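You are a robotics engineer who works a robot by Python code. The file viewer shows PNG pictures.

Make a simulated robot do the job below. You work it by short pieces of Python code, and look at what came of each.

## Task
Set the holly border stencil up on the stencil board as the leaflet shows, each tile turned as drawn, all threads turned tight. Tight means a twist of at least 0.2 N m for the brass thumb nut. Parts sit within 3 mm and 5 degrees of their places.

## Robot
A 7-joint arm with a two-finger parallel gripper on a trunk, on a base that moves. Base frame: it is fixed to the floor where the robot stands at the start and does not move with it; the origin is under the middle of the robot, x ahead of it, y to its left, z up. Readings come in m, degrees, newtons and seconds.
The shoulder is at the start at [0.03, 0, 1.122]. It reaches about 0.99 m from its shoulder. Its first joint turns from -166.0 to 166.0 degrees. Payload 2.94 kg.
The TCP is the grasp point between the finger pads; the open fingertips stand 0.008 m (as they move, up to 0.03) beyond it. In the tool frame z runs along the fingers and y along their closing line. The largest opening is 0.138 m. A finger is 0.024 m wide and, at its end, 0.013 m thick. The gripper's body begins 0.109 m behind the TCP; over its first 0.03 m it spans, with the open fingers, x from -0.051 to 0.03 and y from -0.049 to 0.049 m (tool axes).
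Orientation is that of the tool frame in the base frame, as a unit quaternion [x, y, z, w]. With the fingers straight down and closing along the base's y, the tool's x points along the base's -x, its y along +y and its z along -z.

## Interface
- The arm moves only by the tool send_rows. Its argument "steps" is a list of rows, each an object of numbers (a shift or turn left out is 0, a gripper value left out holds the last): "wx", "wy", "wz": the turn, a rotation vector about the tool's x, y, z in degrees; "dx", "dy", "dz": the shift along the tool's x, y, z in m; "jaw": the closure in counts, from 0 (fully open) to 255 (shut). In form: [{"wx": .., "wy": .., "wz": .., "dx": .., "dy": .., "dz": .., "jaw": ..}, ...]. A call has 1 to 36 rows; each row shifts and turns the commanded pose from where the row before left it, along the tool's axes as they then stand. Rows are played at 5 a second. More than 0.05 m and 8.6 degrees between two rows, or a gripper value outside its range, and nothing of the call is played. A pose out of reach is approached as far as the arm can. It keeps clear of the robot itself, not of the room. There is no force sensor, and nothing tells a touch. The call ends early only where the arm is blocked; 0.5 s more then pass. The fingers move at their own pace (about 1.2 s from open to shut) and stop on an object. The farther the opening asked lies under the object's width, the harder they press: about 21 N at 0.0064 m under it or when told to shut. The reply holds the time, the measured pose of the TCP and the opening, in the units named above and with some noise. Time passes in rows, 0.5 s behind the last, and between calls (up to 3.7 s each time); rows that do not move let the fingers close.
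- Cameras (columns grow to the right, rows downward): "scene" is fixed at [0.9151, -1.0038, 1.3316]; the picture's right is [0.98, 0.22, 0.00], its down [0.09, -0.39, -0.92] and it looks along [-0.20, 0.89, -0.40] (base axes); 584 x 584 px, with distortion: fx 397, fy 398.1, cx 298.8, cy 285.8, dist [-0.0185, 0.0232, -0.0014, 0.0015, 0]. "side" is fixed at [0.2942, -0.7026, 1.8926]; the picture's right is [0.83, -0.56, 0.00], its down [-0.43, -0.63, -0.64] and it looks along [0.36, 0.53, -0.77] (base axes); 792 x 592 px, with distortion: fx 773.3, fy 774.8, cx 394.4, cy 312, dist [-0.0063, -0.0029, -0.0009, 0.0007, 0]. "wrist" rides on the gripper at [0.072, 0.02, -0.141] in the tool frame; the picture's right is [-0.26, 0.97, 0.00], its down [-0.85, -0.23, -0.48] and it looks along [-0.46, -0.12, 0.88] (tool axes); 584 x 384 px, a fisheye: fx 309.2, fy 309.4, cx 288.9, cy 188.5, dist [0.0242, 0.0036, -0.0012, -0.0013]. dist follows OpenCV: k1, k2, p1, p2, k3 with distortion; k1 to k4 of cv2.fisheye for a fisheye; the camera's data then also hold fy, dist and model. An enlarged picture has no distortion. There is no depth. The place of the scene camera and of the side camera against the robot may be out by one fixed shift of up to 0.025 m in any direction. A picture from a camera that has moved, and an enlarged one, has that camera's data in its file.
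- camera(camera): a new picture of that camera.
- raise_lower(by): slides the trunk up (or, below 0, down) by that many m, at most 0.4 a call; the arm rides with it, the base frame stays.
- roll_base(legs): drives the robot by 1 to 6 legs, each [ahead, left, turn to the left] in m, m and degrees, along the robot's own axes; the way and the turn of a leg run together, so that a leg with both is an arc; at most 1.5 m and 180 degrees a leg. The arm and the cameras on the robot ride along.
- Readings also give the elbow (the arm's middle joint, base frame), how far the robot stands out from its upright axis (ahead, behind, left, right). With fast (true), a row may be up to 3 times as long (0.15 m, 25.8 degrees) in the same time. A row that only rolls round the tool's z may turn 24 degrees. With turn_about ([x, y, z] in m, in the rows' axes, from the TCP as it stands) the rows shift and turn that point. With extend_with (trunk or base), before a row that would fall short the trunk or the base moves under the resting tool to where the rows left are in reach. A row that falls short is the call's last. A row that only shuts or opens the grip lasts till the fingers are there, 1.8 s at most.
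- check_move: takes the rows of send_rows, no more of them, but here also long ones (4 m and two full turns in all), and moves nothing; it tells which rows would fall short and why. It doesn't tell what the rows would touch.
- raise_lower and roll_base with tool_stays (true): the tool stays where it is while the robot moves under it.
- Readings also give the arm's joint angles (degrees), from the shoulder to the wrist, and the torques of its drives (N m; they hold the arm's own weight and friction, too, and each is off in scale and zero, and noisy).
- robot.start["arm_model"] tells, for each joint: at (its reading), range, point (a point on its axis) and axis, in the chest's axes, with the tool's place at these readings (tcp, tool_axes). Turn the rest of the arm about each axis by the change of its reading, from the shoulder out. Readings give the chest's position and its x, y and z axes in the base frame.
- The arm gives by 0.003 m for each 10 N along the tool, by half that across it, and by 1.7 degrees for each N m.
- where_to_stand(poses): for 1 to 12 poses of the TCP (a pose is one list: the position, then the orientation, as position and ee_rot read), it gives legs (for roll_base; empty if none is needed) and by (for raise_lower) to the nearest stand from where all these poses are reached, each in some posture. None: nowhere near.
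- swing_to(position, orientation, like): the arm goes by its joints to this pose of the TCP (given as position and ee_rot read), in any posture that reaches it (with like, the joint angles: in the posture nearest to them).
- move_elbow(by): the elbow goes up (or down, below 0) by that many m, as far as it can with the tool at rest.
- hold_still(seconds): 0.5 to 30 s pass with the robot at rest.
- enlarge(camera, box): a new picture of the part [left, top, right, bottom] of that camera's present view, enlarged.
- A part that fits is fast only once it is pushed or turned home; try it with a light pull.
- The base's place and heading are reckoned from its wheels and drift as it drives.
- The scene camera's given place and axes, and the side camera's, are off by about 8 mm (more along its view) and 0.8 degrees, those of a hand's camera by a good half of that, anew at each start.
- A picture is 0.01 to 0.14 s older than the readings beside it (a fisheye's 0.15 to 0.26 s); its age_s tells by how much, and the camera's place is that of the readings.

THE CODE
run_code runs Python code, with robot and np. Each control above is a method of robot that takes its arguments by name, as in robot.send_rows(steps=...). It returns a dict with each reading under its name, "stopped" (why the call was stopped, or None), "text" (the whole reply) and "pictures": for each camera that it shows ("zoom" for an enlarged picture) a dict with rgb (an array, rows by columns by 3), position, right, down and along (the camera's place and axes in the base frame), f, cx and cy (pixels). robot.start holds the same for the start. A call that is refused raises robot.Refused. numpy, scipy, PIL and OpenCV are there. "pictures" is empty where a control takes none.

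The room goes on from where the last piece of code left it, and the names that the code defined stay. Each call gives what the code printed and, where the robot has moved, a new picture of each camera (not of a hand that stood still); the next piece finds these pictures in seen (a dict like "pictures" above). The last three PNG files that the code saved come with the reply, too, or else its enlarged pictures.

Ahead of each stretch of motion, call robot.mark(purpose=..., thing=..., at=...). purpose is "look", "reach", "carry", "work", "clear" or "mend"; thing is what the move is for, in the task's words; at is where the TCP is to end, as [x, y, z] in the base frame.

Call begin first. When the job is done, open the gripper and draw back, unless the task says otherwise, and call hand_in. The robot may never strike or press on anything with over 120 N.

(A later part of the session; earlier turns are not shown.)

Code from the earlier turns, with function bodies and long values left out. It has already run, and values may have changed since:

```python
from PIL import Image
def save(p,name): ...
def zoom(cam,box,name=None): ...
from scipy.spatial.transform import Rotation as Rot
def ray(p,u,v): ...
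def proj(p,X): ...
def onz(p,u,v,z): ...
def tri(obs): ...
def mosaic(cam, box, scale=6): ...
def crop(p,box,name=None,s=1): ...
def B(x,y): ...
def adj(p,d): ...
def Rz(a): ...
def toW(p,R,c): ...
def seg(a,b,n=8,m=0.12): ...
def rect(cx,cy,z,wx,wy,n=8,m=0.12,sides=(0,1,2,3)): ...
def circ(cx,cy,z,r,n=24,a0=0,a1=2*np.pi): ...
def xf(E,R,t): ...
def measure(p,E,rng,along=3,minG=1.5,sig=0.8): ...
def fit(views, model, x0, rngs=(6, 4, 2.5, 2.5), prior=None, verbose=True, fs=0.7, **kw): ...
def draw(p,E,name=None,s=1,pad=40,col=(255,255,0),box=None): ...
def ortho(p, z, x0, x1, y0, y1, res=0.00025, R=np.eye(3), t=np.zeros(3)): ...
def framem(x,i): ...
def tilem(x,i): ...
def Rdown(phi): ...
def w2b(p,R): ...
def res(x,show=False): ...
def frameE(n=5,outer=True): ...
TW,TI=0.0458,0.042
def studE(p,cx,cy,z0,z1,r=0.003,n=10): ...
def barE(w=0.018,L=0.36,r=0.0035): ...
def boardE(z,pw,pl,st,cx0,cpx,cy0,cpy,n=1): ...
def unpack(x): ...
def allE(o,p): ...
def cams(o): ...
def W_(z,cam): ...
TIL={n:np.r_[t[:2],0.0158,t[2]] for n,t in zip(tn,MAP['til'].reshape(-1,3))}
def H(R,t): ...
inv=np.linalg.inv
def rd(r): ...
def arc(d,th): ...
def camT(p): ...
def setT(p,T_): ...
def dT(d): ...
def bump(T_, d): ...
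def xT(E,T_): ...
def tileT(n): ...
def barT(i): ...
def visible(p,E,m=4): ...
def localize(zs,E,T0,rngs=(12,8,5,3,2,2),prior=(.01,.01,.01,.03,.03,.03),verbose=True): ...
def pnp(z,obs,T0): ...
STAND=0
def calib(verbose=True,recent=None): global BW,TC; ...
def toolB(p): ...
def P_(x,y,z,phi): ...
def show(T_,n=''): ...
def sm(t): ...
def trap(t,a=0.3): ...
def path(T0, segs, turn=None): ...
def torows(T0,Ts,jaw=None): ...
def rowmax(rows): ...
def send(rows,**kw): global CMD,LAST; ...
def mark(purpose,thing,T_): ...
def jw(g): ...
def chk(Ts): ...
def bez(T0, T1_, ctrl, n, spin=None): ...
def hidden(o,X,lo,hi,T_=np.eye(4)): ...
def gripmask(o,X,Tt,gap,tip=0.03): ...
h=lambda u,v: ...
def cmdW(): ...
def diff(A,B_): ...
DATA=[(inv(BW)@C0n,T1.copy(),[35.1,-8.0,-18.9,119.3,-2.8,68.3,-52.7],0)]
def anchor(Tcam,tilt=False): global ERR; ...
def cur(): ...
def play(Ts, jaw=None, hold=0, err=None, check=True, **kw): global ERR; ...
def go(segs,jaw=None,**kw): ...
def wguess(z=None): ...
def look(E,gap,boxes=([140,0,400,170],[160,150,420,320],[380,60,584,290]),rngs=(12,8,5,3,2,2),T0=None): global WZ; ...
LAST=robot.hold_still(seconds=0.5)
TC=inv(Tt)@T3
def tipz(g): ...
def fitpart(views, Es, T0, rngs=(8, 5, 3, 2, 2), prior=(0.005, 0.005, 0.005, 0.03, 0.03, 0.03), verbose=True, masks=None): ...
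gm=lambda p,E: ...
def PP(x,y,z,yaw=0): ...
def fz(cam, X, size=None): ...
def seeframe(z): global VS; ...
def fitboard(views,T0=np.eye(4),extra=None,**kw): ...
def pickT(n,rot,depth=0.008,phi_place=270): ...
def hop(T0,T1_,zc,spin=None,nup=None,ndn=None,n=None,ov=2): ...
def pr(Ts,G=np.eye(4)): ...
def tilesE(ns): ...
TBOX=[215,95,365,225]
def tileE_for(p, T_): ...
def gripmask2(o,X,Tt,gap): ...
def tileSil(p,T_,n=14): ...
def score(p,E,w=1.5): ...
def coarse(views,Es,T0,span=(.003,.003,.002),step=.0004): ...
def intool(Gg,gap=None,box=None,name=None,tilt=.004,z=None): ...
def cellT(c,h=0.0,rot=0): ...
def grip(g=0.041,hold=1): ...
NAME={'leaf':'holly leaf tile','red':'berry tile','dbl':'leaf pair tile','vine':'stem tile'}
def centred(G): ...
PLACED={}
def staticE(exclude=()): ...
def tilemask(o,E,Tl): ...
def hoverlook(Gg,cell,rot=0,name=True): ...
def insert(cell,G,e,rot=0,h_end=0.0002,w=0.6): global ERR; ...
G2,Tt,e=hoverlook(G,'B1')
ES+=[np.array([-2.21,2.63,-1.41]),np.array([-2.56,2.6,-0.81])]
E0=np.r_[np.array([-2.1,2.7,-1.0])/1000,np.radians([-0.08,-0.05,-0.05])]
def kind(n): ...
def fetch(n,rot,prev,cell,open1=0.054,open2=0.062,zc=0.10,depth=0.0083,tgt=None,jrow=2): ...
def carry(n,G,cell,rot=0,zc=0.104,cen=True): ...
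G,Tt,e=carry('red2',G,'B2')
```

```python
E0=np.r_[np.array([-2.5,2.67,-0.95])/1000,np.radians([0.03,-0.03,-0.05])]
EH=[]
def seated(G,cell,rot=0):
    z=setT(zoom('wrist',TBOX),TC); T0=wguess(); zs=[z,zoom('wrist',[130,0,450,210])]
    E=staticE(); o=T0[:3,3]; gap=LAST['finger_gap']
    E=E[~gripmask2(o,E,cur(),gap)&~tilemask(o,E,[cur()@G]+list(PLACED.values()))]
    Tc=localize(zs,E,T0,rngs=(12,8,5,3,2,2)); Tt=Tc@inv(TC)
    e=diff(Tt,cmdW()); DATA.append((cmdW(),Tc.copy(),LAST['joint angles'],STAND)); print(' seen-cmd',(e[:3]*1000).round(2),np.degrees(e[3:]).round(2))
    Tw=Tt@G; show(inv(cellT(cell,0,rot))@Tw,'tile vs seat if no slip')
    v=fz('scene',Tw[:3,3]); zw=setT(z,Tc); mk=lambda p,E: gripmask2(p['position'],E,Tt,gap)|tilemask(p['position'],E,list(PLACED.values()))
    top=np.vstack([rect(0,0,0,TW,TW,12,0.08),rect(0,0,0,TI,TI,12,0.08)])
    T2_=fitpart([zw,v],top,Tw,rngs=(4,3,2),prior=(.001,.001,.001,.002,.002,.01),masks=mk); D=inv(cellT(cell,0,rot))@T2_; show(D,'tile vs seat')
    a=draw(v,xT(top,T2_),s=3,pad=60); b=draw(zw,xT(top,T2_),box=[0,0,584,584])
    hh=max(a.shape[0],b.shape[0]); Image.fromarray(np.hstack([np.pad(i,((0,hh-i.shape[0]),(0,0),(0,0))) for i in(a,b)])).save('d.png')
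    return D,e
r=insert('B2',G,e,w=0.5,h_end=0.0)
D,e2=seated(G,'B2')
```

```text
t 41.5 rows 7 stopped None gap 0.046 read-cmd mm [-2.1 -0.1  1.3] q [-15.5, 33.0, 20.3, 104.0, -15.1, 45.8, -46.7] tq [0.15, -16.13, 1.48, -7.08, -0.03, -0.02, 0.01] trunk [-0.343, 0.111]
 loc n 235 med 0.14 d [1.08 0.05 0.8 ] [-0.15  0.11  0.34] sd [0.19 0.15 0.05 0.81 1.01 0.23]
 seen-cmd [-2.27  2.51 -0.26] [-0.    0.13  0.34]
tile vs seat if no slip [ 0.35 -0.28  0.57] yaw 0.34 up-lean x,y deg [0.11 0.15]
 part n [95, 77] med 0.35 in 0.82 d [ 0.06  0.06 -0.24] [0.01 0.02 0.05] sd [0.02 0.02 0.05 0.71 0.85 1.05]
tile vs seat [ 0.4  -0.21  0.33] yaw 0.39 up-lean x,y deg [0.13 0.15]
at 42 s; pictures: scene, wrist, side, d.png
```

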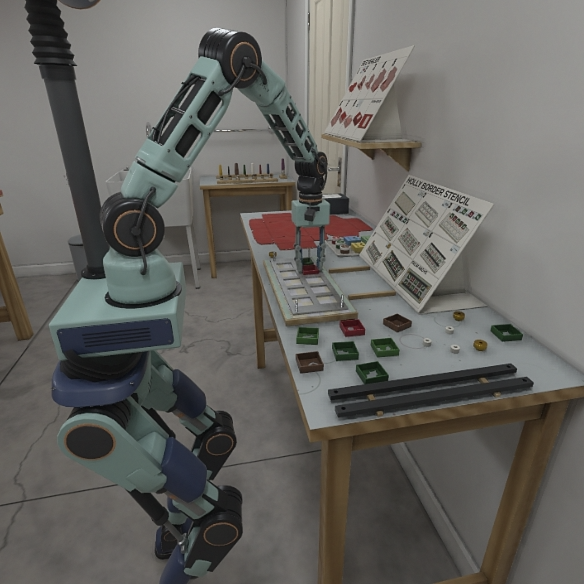

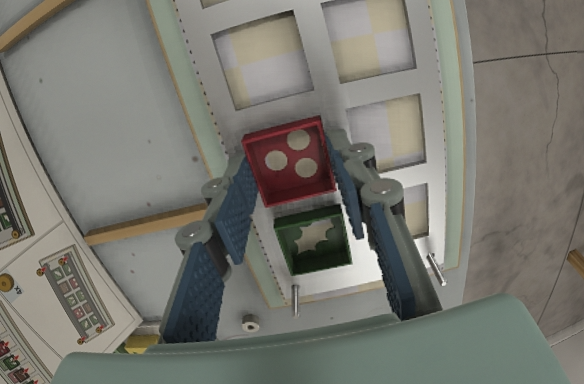

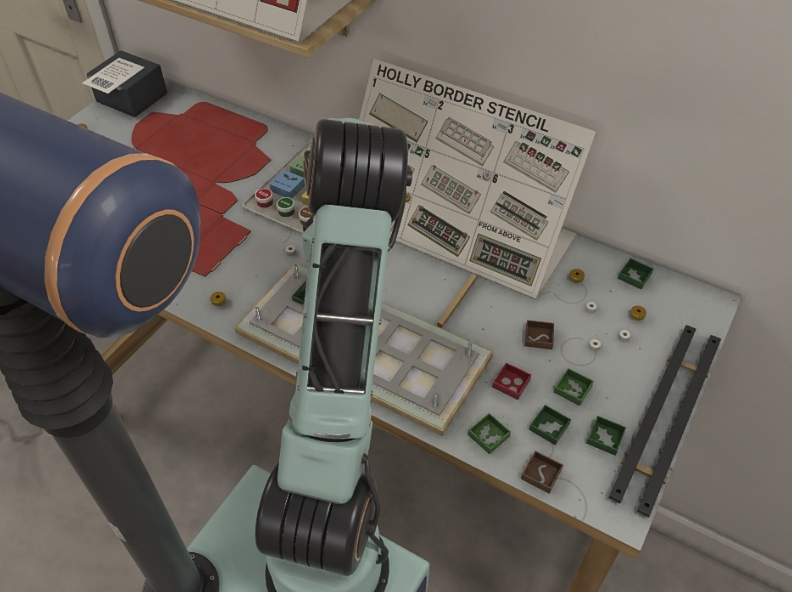

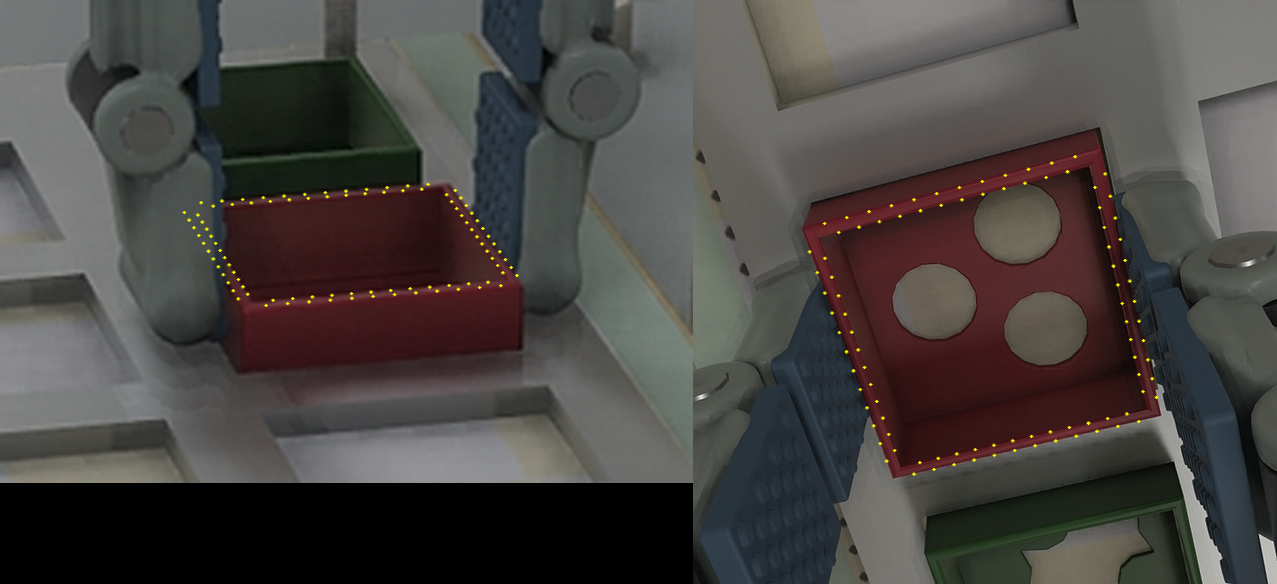

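```python
G=fetch('dbl2',0,kind('red2'),'B2')
if np.abs(G[:2,3]).max()<0.003 and abs(G[2,3]-0.022)<0.002:
    G,Tt,e=carry('dbl2',G,'B3')
```

```text
t 42.1 rows 1 stopped None gap 0.0545 read-cmd mm [-2.3  2.   0.3] q [-15.6, 33.0, 20.2, 104.0, -15.0, 45.6, -46.3] tq [0.14, -17.7, 1.34, -7.23, -0.04, -0.09, 0.0] trunk [-0.343, 0.111]
31 61 61 | 31 61 78 | 29 51 94 | 21 21 100 | 11 -19 100 | 1 -59 100 | -9 -99 100 | -19 -139 100 | -29 -180 100 | -40 -220 100 | -47 -250 95 | -50 -260 79 | -50 -260 58 | -50 -260 43 | -50 -260 37
t 45.6 rows 17 stopped None gap 0.0623 read-cmd mm [-1.3  0.8 -0.3] q [19.4, 17.6, 8.8, 133.4, -5.5, 29.4, -79.2] tq [0.0, -11.91, -0.05, -5.57, -0.07, -0.15, 0.02] trunk [-0.343, 0.111]
 part n [108] med 0.25 in 0.89 d [-0.12 -0.17  0.37] [-0.02 -0.43  0.28] sd [0.03 0.02 0.08 1.57 1.49 0.81]
tile in tool [-0.72  0.83 21.49] yaw -89.72 up-lean x,y deg [-0.43  0.02]
wanted [ 0.   -0.   21.52] yaw -90.00 up-lean x,y deg [-0. -0.]
t 46.8 rows 1 stopped None gap 0.046 read-cmd mm [-1.4  0.7 -0.4] q [19.4, 17.6, 8.8, 133.4, -5.5, 29.3, -79.2] tq [0.64, -12.17, -0.01, -5.82, -0.02, -0.02, -0.01] trunk [-0.343, 0.111]
-50 -260 22 | -50 -260 39 | -50 -260 61 | -46 -249 78 | -36 -216 83 | -23 -173 83 | -9 -130 83 | 4 -87 83 | 17 -43 83 | 28 -11 78 | 31 -0 63 | 31 -0 47 | 31 -0 42
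t 49.9 rows 15 stopped None gap 0.046 read-cmd mm [-0.7 -0.3 -1. ] q [-10.2, 28.6, 18.4, 109.7, -13.1, 44.1, -53.8] tq [0.63, -16.83, 1.5, -6.85, 0.03, -0.03, -0.07] trunk [-0.343, 0.111]
 part n [108] med 0.26 in 0.88 d [-0.78 -0.25  1.25] [ 0.01 -0.14 -0.25] sd [0.03 0.02 0.08 1.45 1.58 0.86]
 loc n 255 med 0.13 d [ 0.29  0.67 -0.06] [-0.06  0.12 -0.21] sd [0.19 0.14 0.05 0.75 0.97 0.22]
 seen-cmd [-2.26  3.11 -1.13] [-0.03  0.09 -0.26]
tile vs seat (wrist) [0.25 0.6  7.28] yaw 0.04 up-lean x,y deg [ 0.12 -0.08]
 part n [107, 94] med 0.28 in 0.83 d [ 0.02  0.03 -0.07] [0.04 0.09 0.05] sd [0.01 0.02 0.04 0.99 1.75 0.83]
tile vs seat (both) [0.27 0.63 7.2 ] yaw 0.10 up-lean x,y deg [ 0.21 -0.12]
at 50 s; pictures: scene, wrist, side, a.png, b.png, c.png
```

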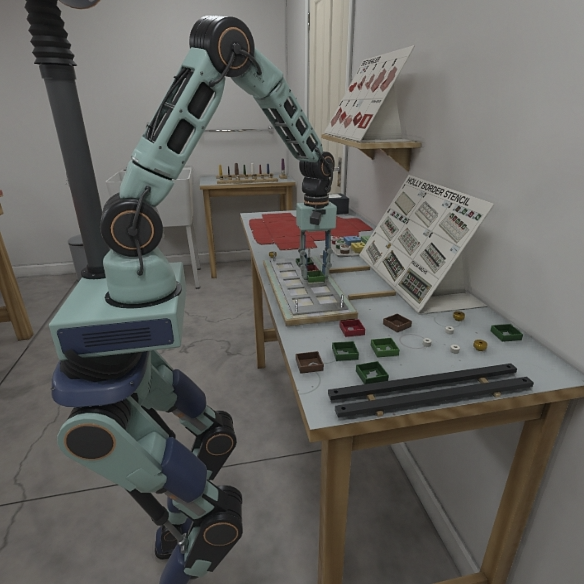

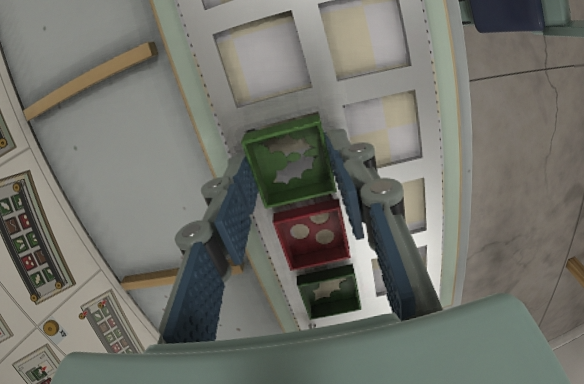

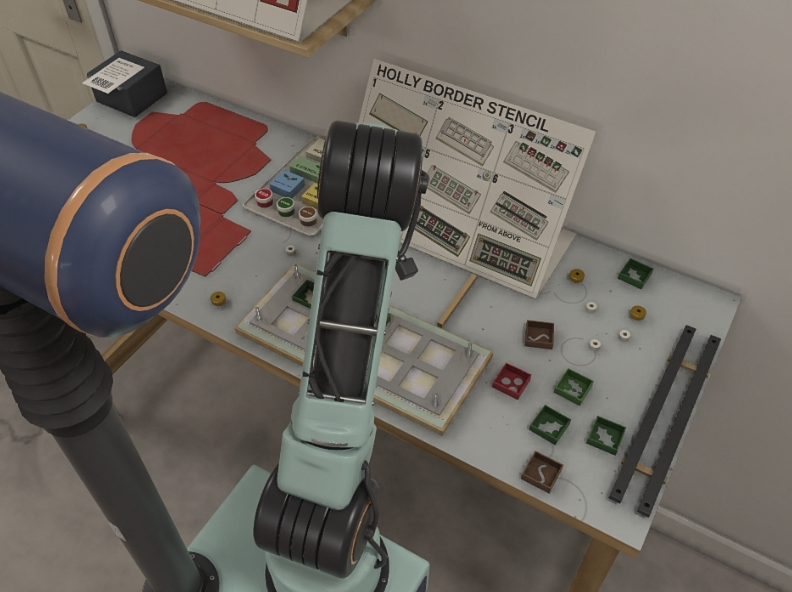

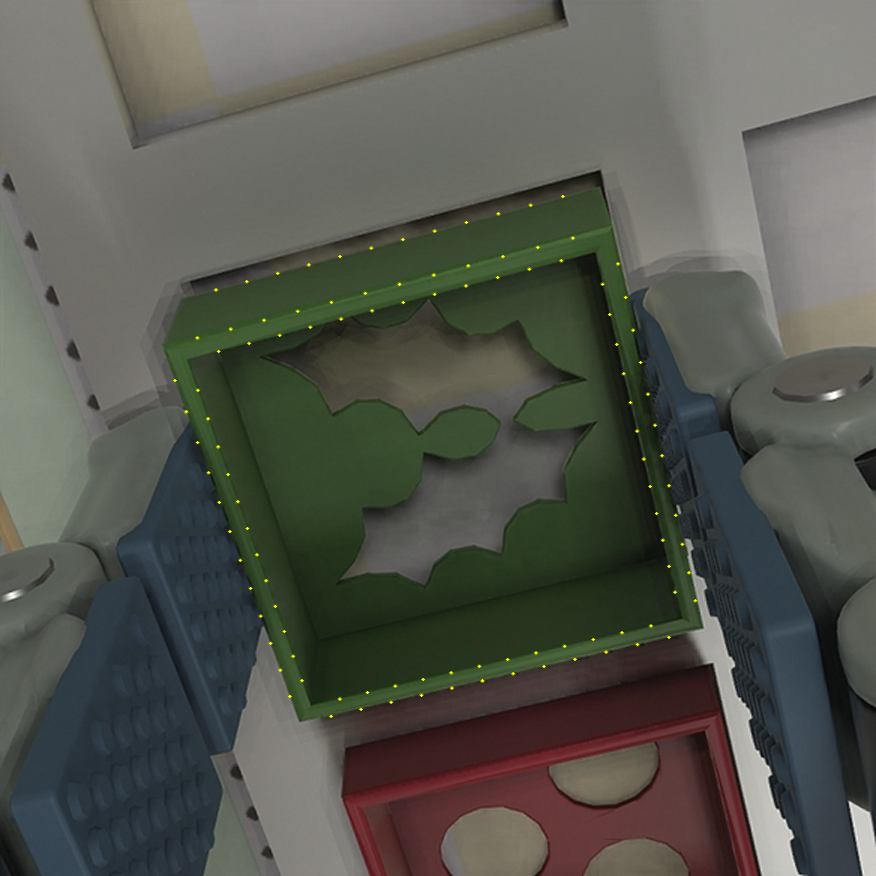

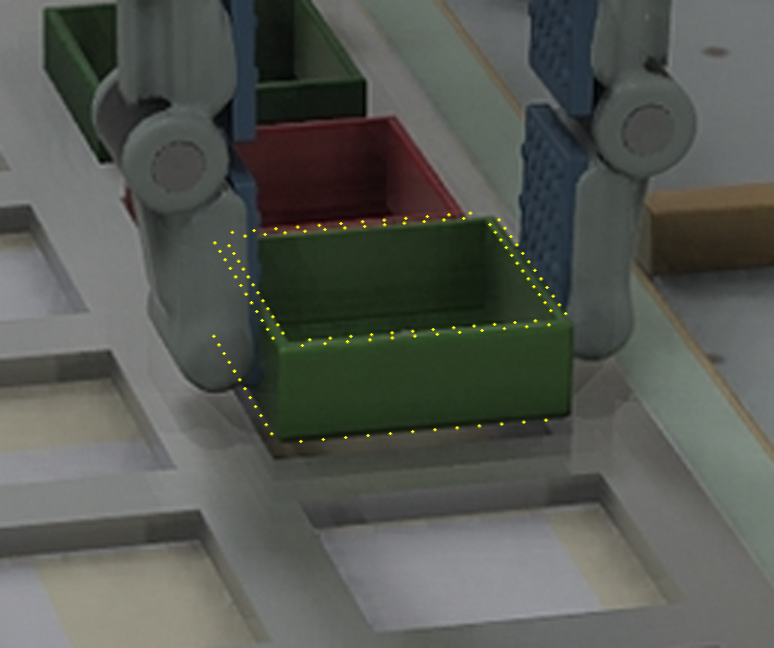

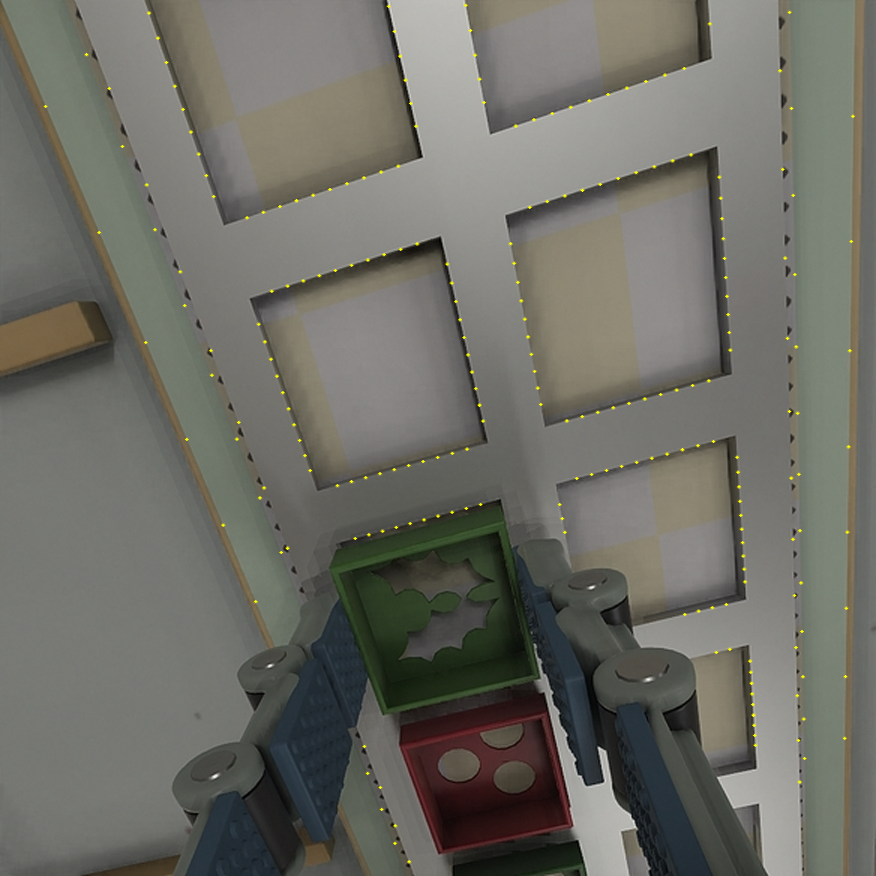

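```python
def ok(D): return D[2,3]<0.0016 and np.abs(D[:2,3]).max()<0.0012 and D[2,2]>np.cos(np.radians(1.5))
def okG(G): return np.abs(G[:2,3]).max()<0.003 and abs(G[2,3]-0.022)<0.0022
E0=np.r_[np.array([-2.35,2.75,-0.95])/1000,np.radians([0.03,0.0,-0.02])]
r=insert('B3',G,e,w=0.4,h_end=0.0002)
D,e2=seated(G,'B3')
if ok(D):
    G=fetch('vine1',0,kind('dbl2'),'B3')
    if okG(G): G,Tt,e=carry('vine1',G,'B4')
```

```text
t 51.4 rows 7 stopped None gap 0.046 read-cmd mm [-1.5  1.4  0.8] q [-10.7, 29.0, 17.9, 110.3, -13.8, 42.7, -53.2] tq [0.78, -16.46, 1.03, -7.15, -0.06, -0.03, 0.01] trunk [-0.343, 0.111]
 loc n 235 med 0.13 d [-0.11 -0.08  0.01] [ 0.01 -0.29  0.15] sd [0.18 0.14 0.04 0.75 0.96 0.22]
 seen-cmd [-1.88  2.89 -0.9 ] [ 0.01 -0.25  0.03]
tile vs seat if no slip [ 0.54 -0.01  0.32] yaw 0.15 up-lean x,y deg [-0.29 -0.01]
 part n [96, 77] med 0.34 in 0.87 d [-0.1  -0.23  0.52] [-0.5   0.01 -0.03] sd [0.02 0.03 0.05 1.47 0.81 0.92]
tile vs seat [ 0.44 -0.23  0.84] yaw 0.12 up-lean x,y deg [-0.27  0.49]
t 52.0 rows 1 stopped None gap 0.0544 read-cmd mm [-1.4  1.4  0.8] q [-10.7, 29.0, 17.9, 110.3, -13.8, 42.7, -53.2] tq [0.27, -16.2, 1.15, -7.03, -0.02, -0.03, -0.03] trunk [-0.343, 0.111]
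31 -1 61 | 31 -1 78 | 36 -10 94 | 50 -36 100 | 70 -72 100 | 89 -107 100 | 108 -142 100 | 128 -178 100 | 147 -213 100 | 162 -240 95 | 166 -249 79 | 166 -249 58 | 166 -249 43 | 166 -249 37
t 55.5 rows 16 stopped None gap 0.0623 read-cmd mm [0.6 1.5 0.8] q [18.4, 42.9, 18.3, 89.0, -16.3, 50.7, -105.8] tq [0.49, -20.15, 1.65, -7.2, -0.08, -0.1, 0.02] trunk [-0.343, 0.111]
 part n [107] med 0.29 in 0.89 d [-0.33 -0.2   0.8 ] [-0.   -0.54 -0.17] sd [0.04 0.03 0.1  1.54 1.51 0.99]
tile in tool [-0.93  0.4  21.93] yaw -90.17 up-lean x,y deg [-0.54  0.  ]
wanted [ 0.    0.   21.52] yaw -90.00 up-lean x,y deg [ 0. -0.]
t 56.3 rows 1 stopped None gap 0.0461 read-cmd mm [0.5 1.4 0.6] q [18.4, 42.9, 18.3, 89.0, -16.3, 50.7, -105.8] tq [0.4, -20.18, 1.6, -7.65, 0.01, -0.05, 0.02] trunk [-0.343, 0.111]
166 -248 22 | 166 -248 38 | 166 -248 60 | 159 -239 77 | 139 -211 83 | 112 -174 83 | 85 -137 83 | 58 -99 83 | 38 -72 78 | 31 -62 62 | 31 -62 47 | 31 -62 42
t 59.2 rows 14 stopped None gap 0.0461 read-cmd mm [-2.   1.3  0.7] q [-2.3, 25.5, 18.6, 114.8, -13.0, 41.7, -61.0] tq [0.29, -15.5, 0.78, -6.99, -0.09, 0.08, -0.1] trunk [-0.343, 0.111]
 part n [108] med 0.23 in 0.9 d [-0.85 -0.22  1.46] [-0.12  0.09 -0.19] sd [0.03 0.02 0.08 2.72 1.29 0.95]
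 loc n 255 med 0.15 d [-0.52 -0.18 -0.3 ] [-0.09 -0.01  0.03] sd [0.2  0.14 0.04 0.73 0.99 0.25]
 seen-cmd [-2.89  2.35 -1.36] [-0.06 -0.01  0.01]
tile vs seat (wrist) [-0.52 -0.19  6.83] yaw 0.22 up-lean x,y deg [0.11 0.18]
 part n [107, 94] med 0.34 in 0.91 d [-0.04 -0.11  0.34] [-0.28  0.07  0.04] sd [0.02 0.02 0.04 1.07 1.55 0.9 ]
tile vs seat (both) [-0.56 -0.3   7.17] yaw 0.26 up-lean x,y deg [0.18 0.46]
at 59 s; pictures: scene, wrist, side, a.png, b.png, c.png
```

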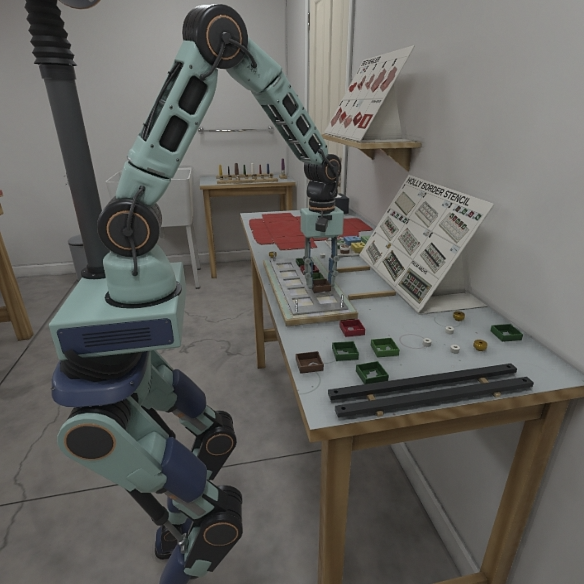

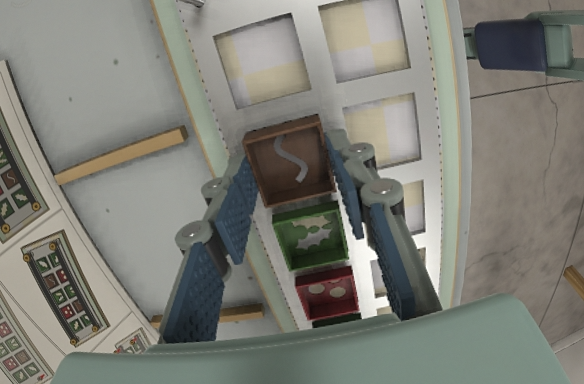

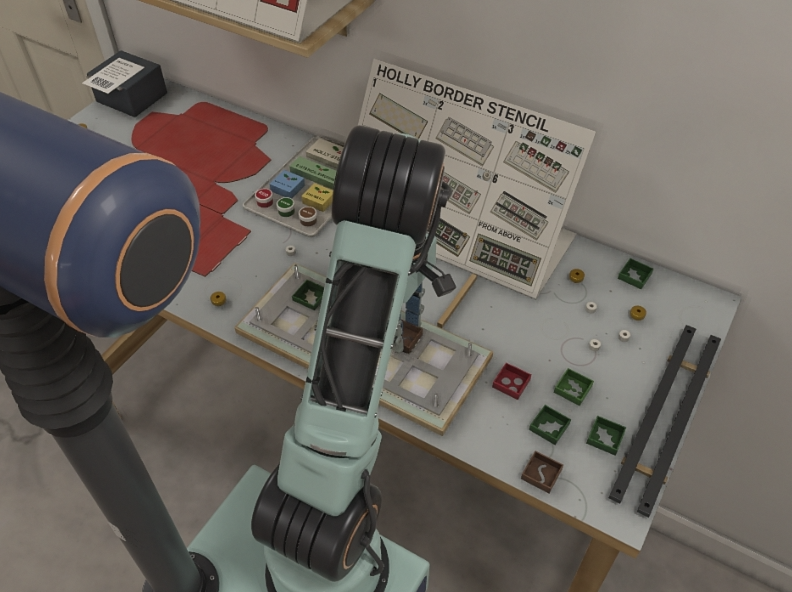

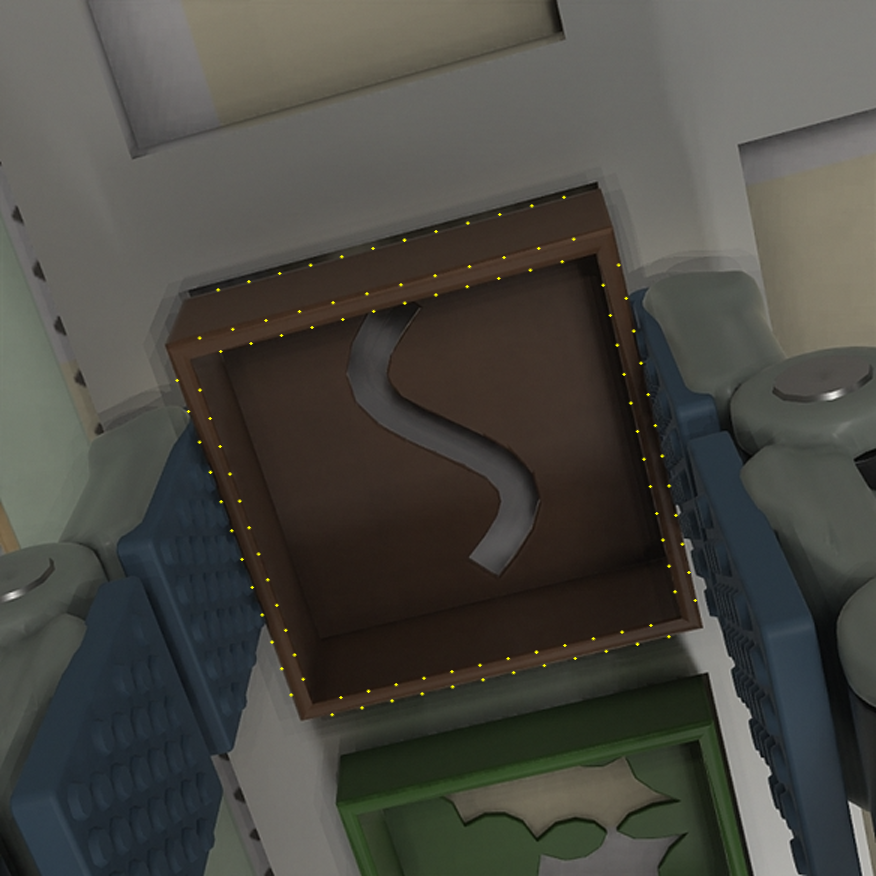

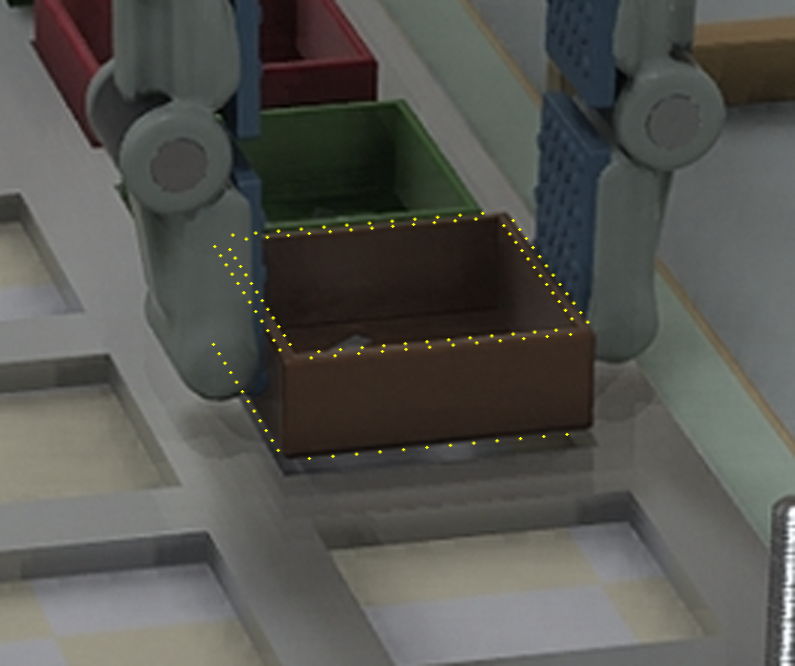

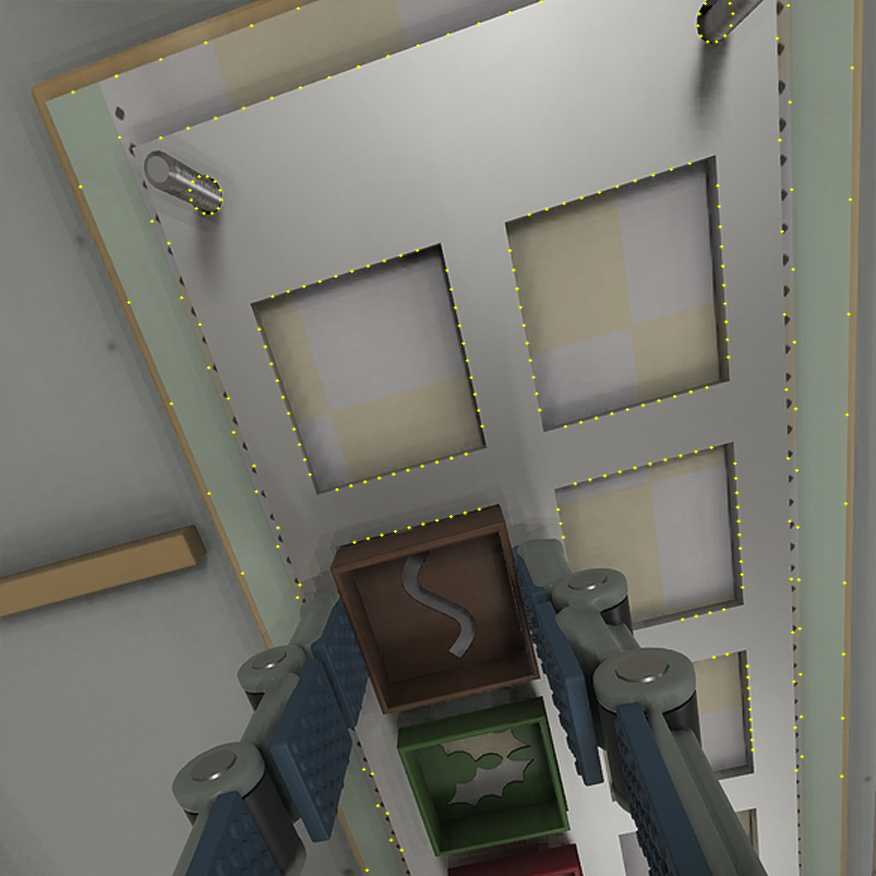

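```python
E0=np.r_[np.array([-2.35,2.7,-1.0])/1000,np.radians([0.0,-0.02,0.0])]
r=insert('B4',G,e,w=0.25,h_end=0.0002)
D,e2=seated(G,'B4')
t=TIL['leaf3']
def leanT(x,y,ztip,phi,beta,g=0.046):
    return P_(x,y,ztip,phi)@H(Rot.from_euler('y',beta,degrees=True).as_matrix(),[0,0,0])@H(np.eye(3),[0,0,-tipz(g)])
for b in(-15,-16,-17,-18):
    tgt=leanT(t[0],t[1],t[2]-0.0056,180+np.degrees(t[3]),b)
    a=cur().copy(); a[2,3]=0.10; pre=tgt@H(np.eye(3),[0,0,-0.05])
    Ts=path(cur(),[(a,4,0),(pre,14,2),(tgt,4,2)])
    rows=torows(cmdW(),[bump(T_,-E0) for T_ in Ts]); print(b,rowmax(rows),robot.check_move(steps=rows)['text'])
pr(Ts,H(np.eye(3),[0,0,0.03]))
```

```text
t 60.7 rows 7 stopped None gap 0.0461 read-cmd mm [-2.3  1.1  0.8] q [-2.0, 26.2, 18.6, 115.1, -13.0, 40.4, -61.3] tq [0.42, -15.59, 1.27, -6.92, -0.01, -0.05, -0.03] trunk [-0.343, 0.111]
 loc n 227 med 0.15 d [-0.05 -0.12  0.56] [ 0.01 -0.07  0.15] sd [0.19 0.15 0.04 0.79 0.99 0.27]
 seen-cmd [-2.54  2.56 -0.49] [-0.01 -0.09  0.15]
tile vs seat if no slip [-0.03 -0.05  0.8 ] yaw 0.15 up-lean x,y deg [-0.07 -0.01]
 part n [95, 76] med 0.32 in 0.92 d [ 0.05  0.08 -0.31] [-0.   -0.01  0.03] sd [0.01 0.02 0.04 0.68 0.79 0.9 ]
tile vs seat [0.03 0.03 0.49] yaw 0.18 up-lean x,y deg [-0.09 -0.  ]
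-15 (np.float64(0.03598787013951303), np.float64(7.983526238418517)) every row is in reach
-16 (np.float64(0.035897410234621584), np.float64(7.99701119804846)) every row is in reach
-17 (np.float64(0.03580761452730513), np.float64(8.011338664798318)) every row is in reach
-18 (np.float64(0.03571851548217573), np.float64(8.026504107605993)) every row is in reach
31 -63 32 | 31 -63 48 | 38 -69 64 | 59 -85 69 | 86 -108 68 | 114 -130 67 | 142 -152 66 | 170 -175 64 | 199 -198 63 | 227 -221 62 | 255 -244 61 | 284 -268 60 | 312 -292 59 | 340 -316 59 | 363 -334 52 | 376 -341 34 | 382 -341 16 | 384 -341 10
at 61 s; pictures: scene, wrist, side, d.png
```

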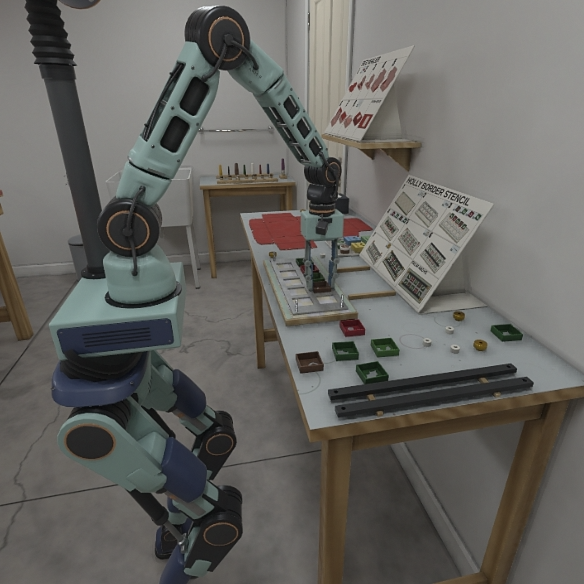

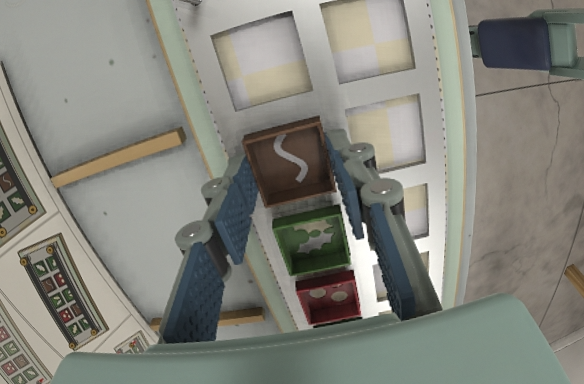

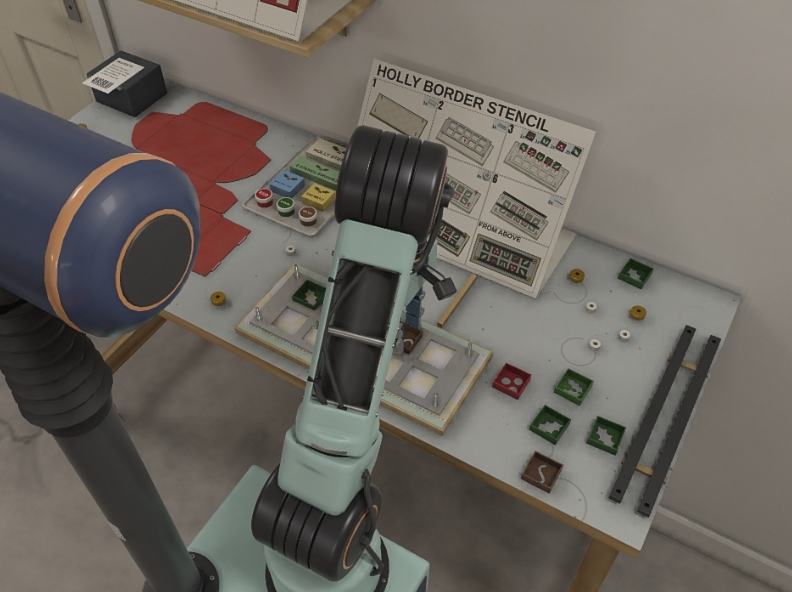

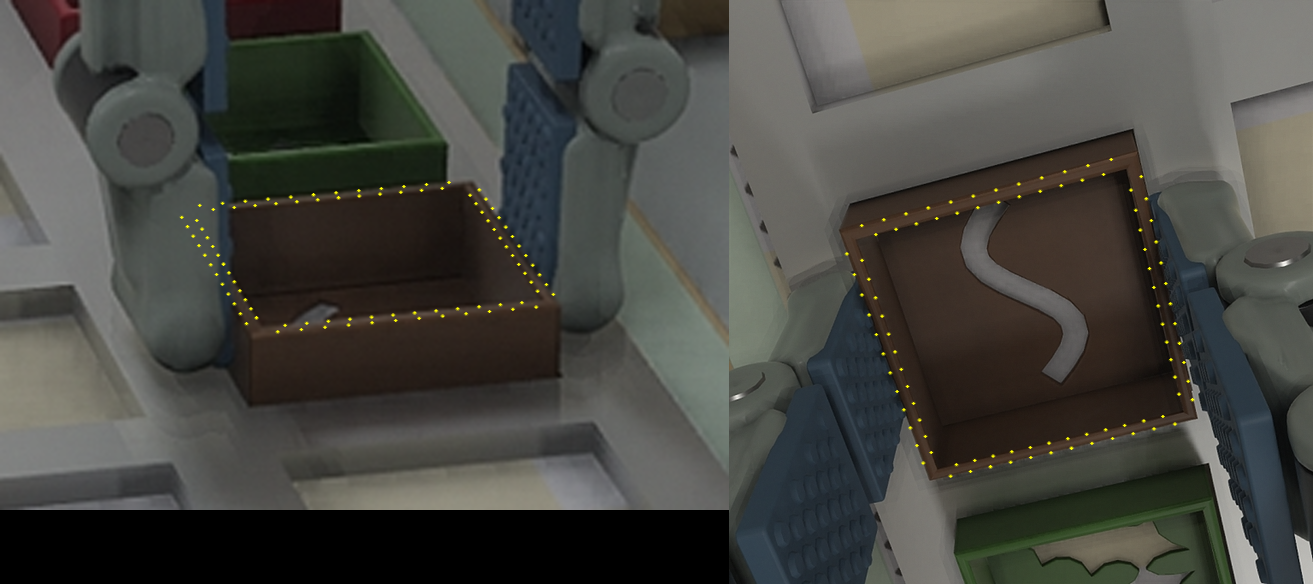

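```python
def boxpts(lo,hi,n=4):
    g=np.meshgrid(*[np.linspace(a,b,n) for a,b in zip(lo,hi)]); return np.stack([a.ravel() for a in g],1)
def handpts(gap):
    g=gap/2
    return np.vstack([boxpts([-.014,-g-.013,0],[.014,g+.013,tipz(gap)]),boxpts([-.015,-g-.025,-.11],[.015,g+.025,.002],5),boxpts([-.052,-.05,-.18],[.031,.05,-.109],5),boxpts([.055,0,-.175],[.105,.045,-.13],3),boxpts([-.05,-.05,-.32],[.05,.05,-.18],4)])
def leafdist(X):
    o=np.array([0.242,0,0.0]); u=np.array([0.149,0,0.265]); L=np.linalg.norm(u); u=u/L
    a=np.clip((X-o)@u,0,L+.005); y=np.clip(X[:,1],-0.210,0.212); Qq=o+a[:,None]*u; Qq[:,1]=y
    return np.linalg.norm(X-Qq,axis=1)-0.004
def clearance(Ts,gap):
    Hp=handpts(gap); out=[]
    for T_ in Ts:
        X=Hp@T_[:3,:3].T+T_[:3,3]
        sh=np.linalg.norm(np.maximum(np.maximum(np.array([0.228,0.228,0.27])-X,X-np.array([0.45,0.7,0.38])),0),axis=1)
        out.append((leafdist(X).min(),0.434-X[:,0].max(),sh.min()))
    out=np.array(out); print(' clearance leaflet, wall, shelf mm',(out.min(0)*1000).round(0)); return out.min()
tgt=leanT(t[0],t[1],t[2]-0.0056,180+np.degrees(t[3]),-16)
c0=cur(); a=c0.copy(); a[2,3]=0.105; pre=tgt@H(np.eye(3),[0,0,-0.055])
def curved(c0,a,pre,tgt,bulge,n,nup=4,ndn=4,spin=None):
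    Ts=path(c0,[(a,nup,0),(pre,n,2) if spin is None else (pre,n,2,spin),(tgt,ndn,2)]); t0=nup-2
    for i,T_ in enumerate(Ts):
        s=float(trap((i+1-t0)/n,min(.45,2/n))); T_[:3,3]+=4*s*(1-s)*np.array(bulge)
    return Ts
Ts=curved(c0,a,pre,tgt,(-0.02,-0.05,0.0),15); pr(Ts,H(np.eye(3),[0,0,0.03]))
if ok(D) and clearance(Ts,0.062)>0.02:
    PLACED['B4']=cellT('B4'); mark('clear',kind('vine1'),a); send([{'jaw':jw(0.054)}])
    mark('reach',kind('leaf3'),tgt); play(Ts,jaw={3:jw(0.062)},hold=2,err=E0)
    Gg=inv(cur())@tileT('leaf3'); G,z=intool(Gg,name='a.png'); show(G,'tile in tool'); show(Gg,'wanted')
    save(fz('scene',tgt[:3,3]),'b.png')
```

```text
31 -63 32 | 31 -63 51 | 36 -72 69 | 51 -98 74 | 72 -130 73 | 94 -161 72 | 117 -188 71 | 141 -214 70 | 166 -237 69 | 192 -259 68 | 219 -278 67 | 247 -295 66 | 276 -309 65 | 306 -322 65 | 337 -332 64 | 362 -338 56 | 376 -341 36 | 382 -341 17 | 383 -341 10
 clearance leaflet, wall, shelf mm [ 45.  34. 280.]
t 61.3 rows 1 stopped None gap 0.054 read-cmd mm [-2.3  1.1  0.9] q [-2.0, 26.2, 18.6, 115.2, -13.0, 40.4, -61.3] tq [0.49, -15.18, 1.36, -7.06, -0.02, 0.01, 0.01] trunk [-0.343, 0.111]
t 65.6 rows 21 stopped None gap 0.062 read-cmd mm [-0.8  0.7  0.9] q [10.4, 70.6, -4.8, 33.4, 7.4, 60.4, -9.5] tq [0.22, -27.77, -0.52, -9.44, 0.12, -0.64, -0.04] trunk [-0.343, 0.111]
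 part n [108] med 0.41 in 0.92 d [-0.61 -0.23  1.12] [-0.42 -0.21  0.2 ] sd [0.04 0.02 0.11 2.7  1.31 0.91]
tile in tool [-1.15  0.37 25.16] yaw -179.92 up-lean x,y deg [15.59  0.46]
wanted [-1.54 -0.   24.44] yaw -180.00 up-lean x,y deg [15.79 -0.  ]
at 66 s; pictures: scene, wrist, side, a.png, b.png
```

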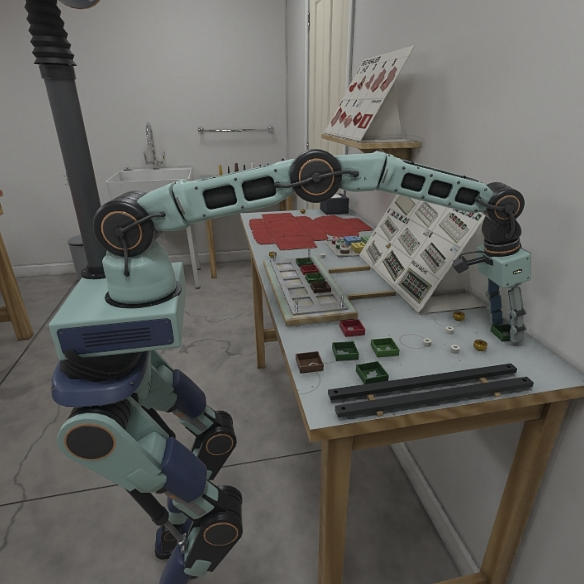

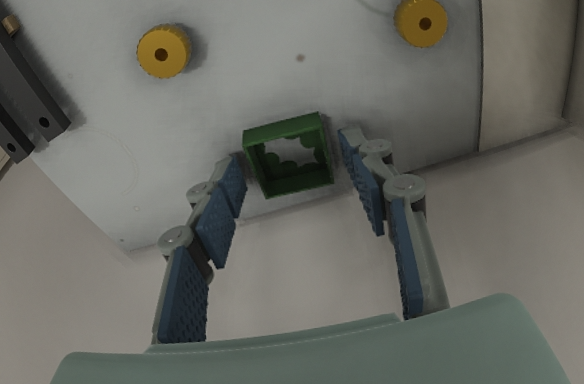

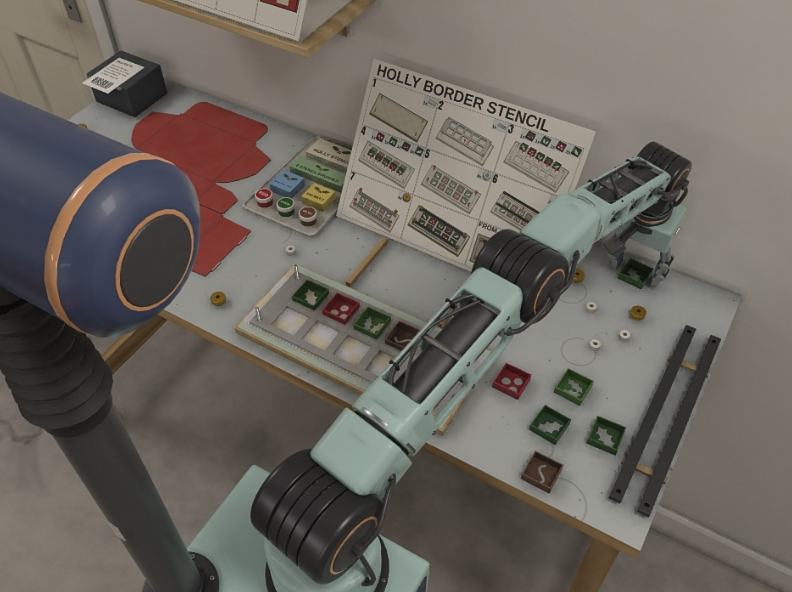

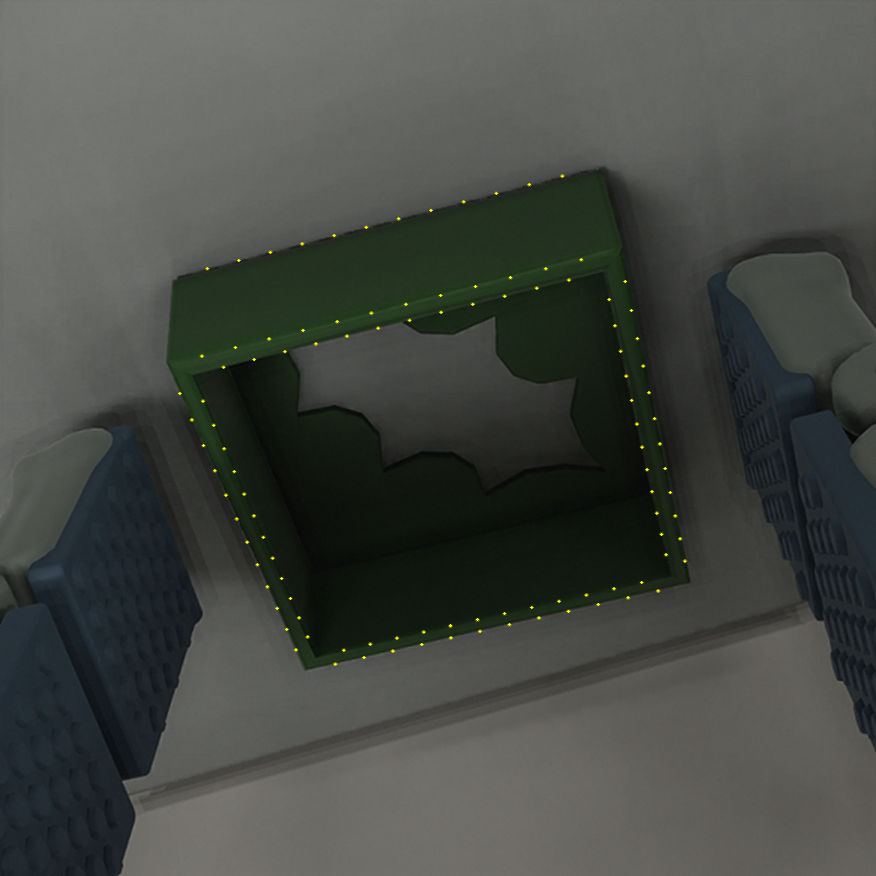

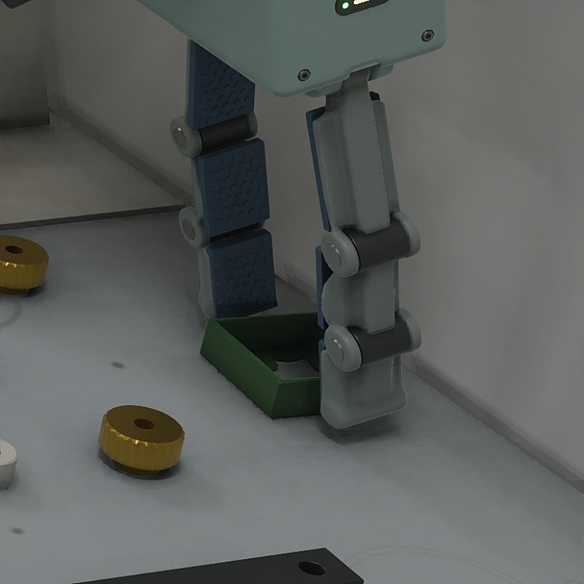

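```python
G=centred(G); G[:3,3]+=[0.0001,0.0001,-0.0002]
c0=cur(); a=c0@H(np.eye(3),[0,0,-0.058]); hov=cellT('B5',0.0078,90)@inv(G); pre=bump(hov,np.r_[0,0,0.043,0,0,0]); show(hov)
Ts=curved(c0,a,pre,hov,(-0.02,-0.03,0.0),14); pr(Ts,G)
if clearance(Ts,0.046)>0.02:
    grip(hold=0); mark('carry',kind('leaf3'),cellT('B5',0,90)@inv(G))
    play(Ts,hold=2,err=E0)
    G,Tt,e=hoverlook(G,'B5',90)
```

```text
[  31.43 -132.1    66.23] yaw -89.85 up-lean x,y deg [  0.06 -15.59]
381 -341 22 | 375 -340 43 | 361 -338 64 | 334 -331 72 | 301 -320 73 | 270 -307 75 | 239 -293 76 | 210 -277 77 | 181 -260 78 | 153 -241 79 | 127 -221 81 | 101 -199 82 | 77 -176 83 | 54 -151 84 | 37 -131 80 | 31 -124 64 | 31 -124 48 | 31 -124 43
 clearance leaflet, wall, shelf mm [ 56.  36. 375.]
t 66.8 rows 1 stopped None gap 0.0462 read-cmd mm [-0.8  0.8  1. ] q [10.4, 70.6, -4.8, 33.5, 7.4, 60.4, -9.6] tq [0.12, -26.96, -0.63, -9.93, 0.05, -0.47, 0.01] trunk [-0.343, 0.111]
t 70.9 rows 20 stopped None gap 0.0462 read-cmd mm [-1.4  2.2 -0.2] q [26.2, 25.6, 28.8, 118.8, 5.9, 38.7, -94.4] tq [0.47, -14.17, 1.95, -6.42, 0.38, 0.12, 0.03] trunk [-0.343, 0.111]
 part n [107] med 0.44 in 0.75 d [-0.47 -0.12  1.32] [ 0.53 -0.58 -0.22] sd [0.06 0.02 0.13 2.95 1.52 1.06]
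 loc n 197 med 0.17 d [ 0.24  0.43 -0.03] [0.05 0.15 0.01] sd [0.17 0.13 0.13 0.94 0.83 0.31]
 seen-cmd [-2.45  3.23 -0.98] [0.05 0.13 0.01]
tile vs seat (wrist) [1.45 0.24 7.12] yaw 0.08 up-lean x,y deg [-0.63  0.42]
 part n [107, 76] med 0.56 in 0.67 d [-0.03 -0.45  0.53] [-0.3   0.    0.03] sd [0.02 0.05 0.06 1.08 1.29 1.07]
tile vs seat (both) [1.01 0.27 7.66] yaw 0.12 up-lean x,y deg [-0.33  0.42]
at 71 s; pictures: scene, wrist, side, a.png, b.png, c.png
```

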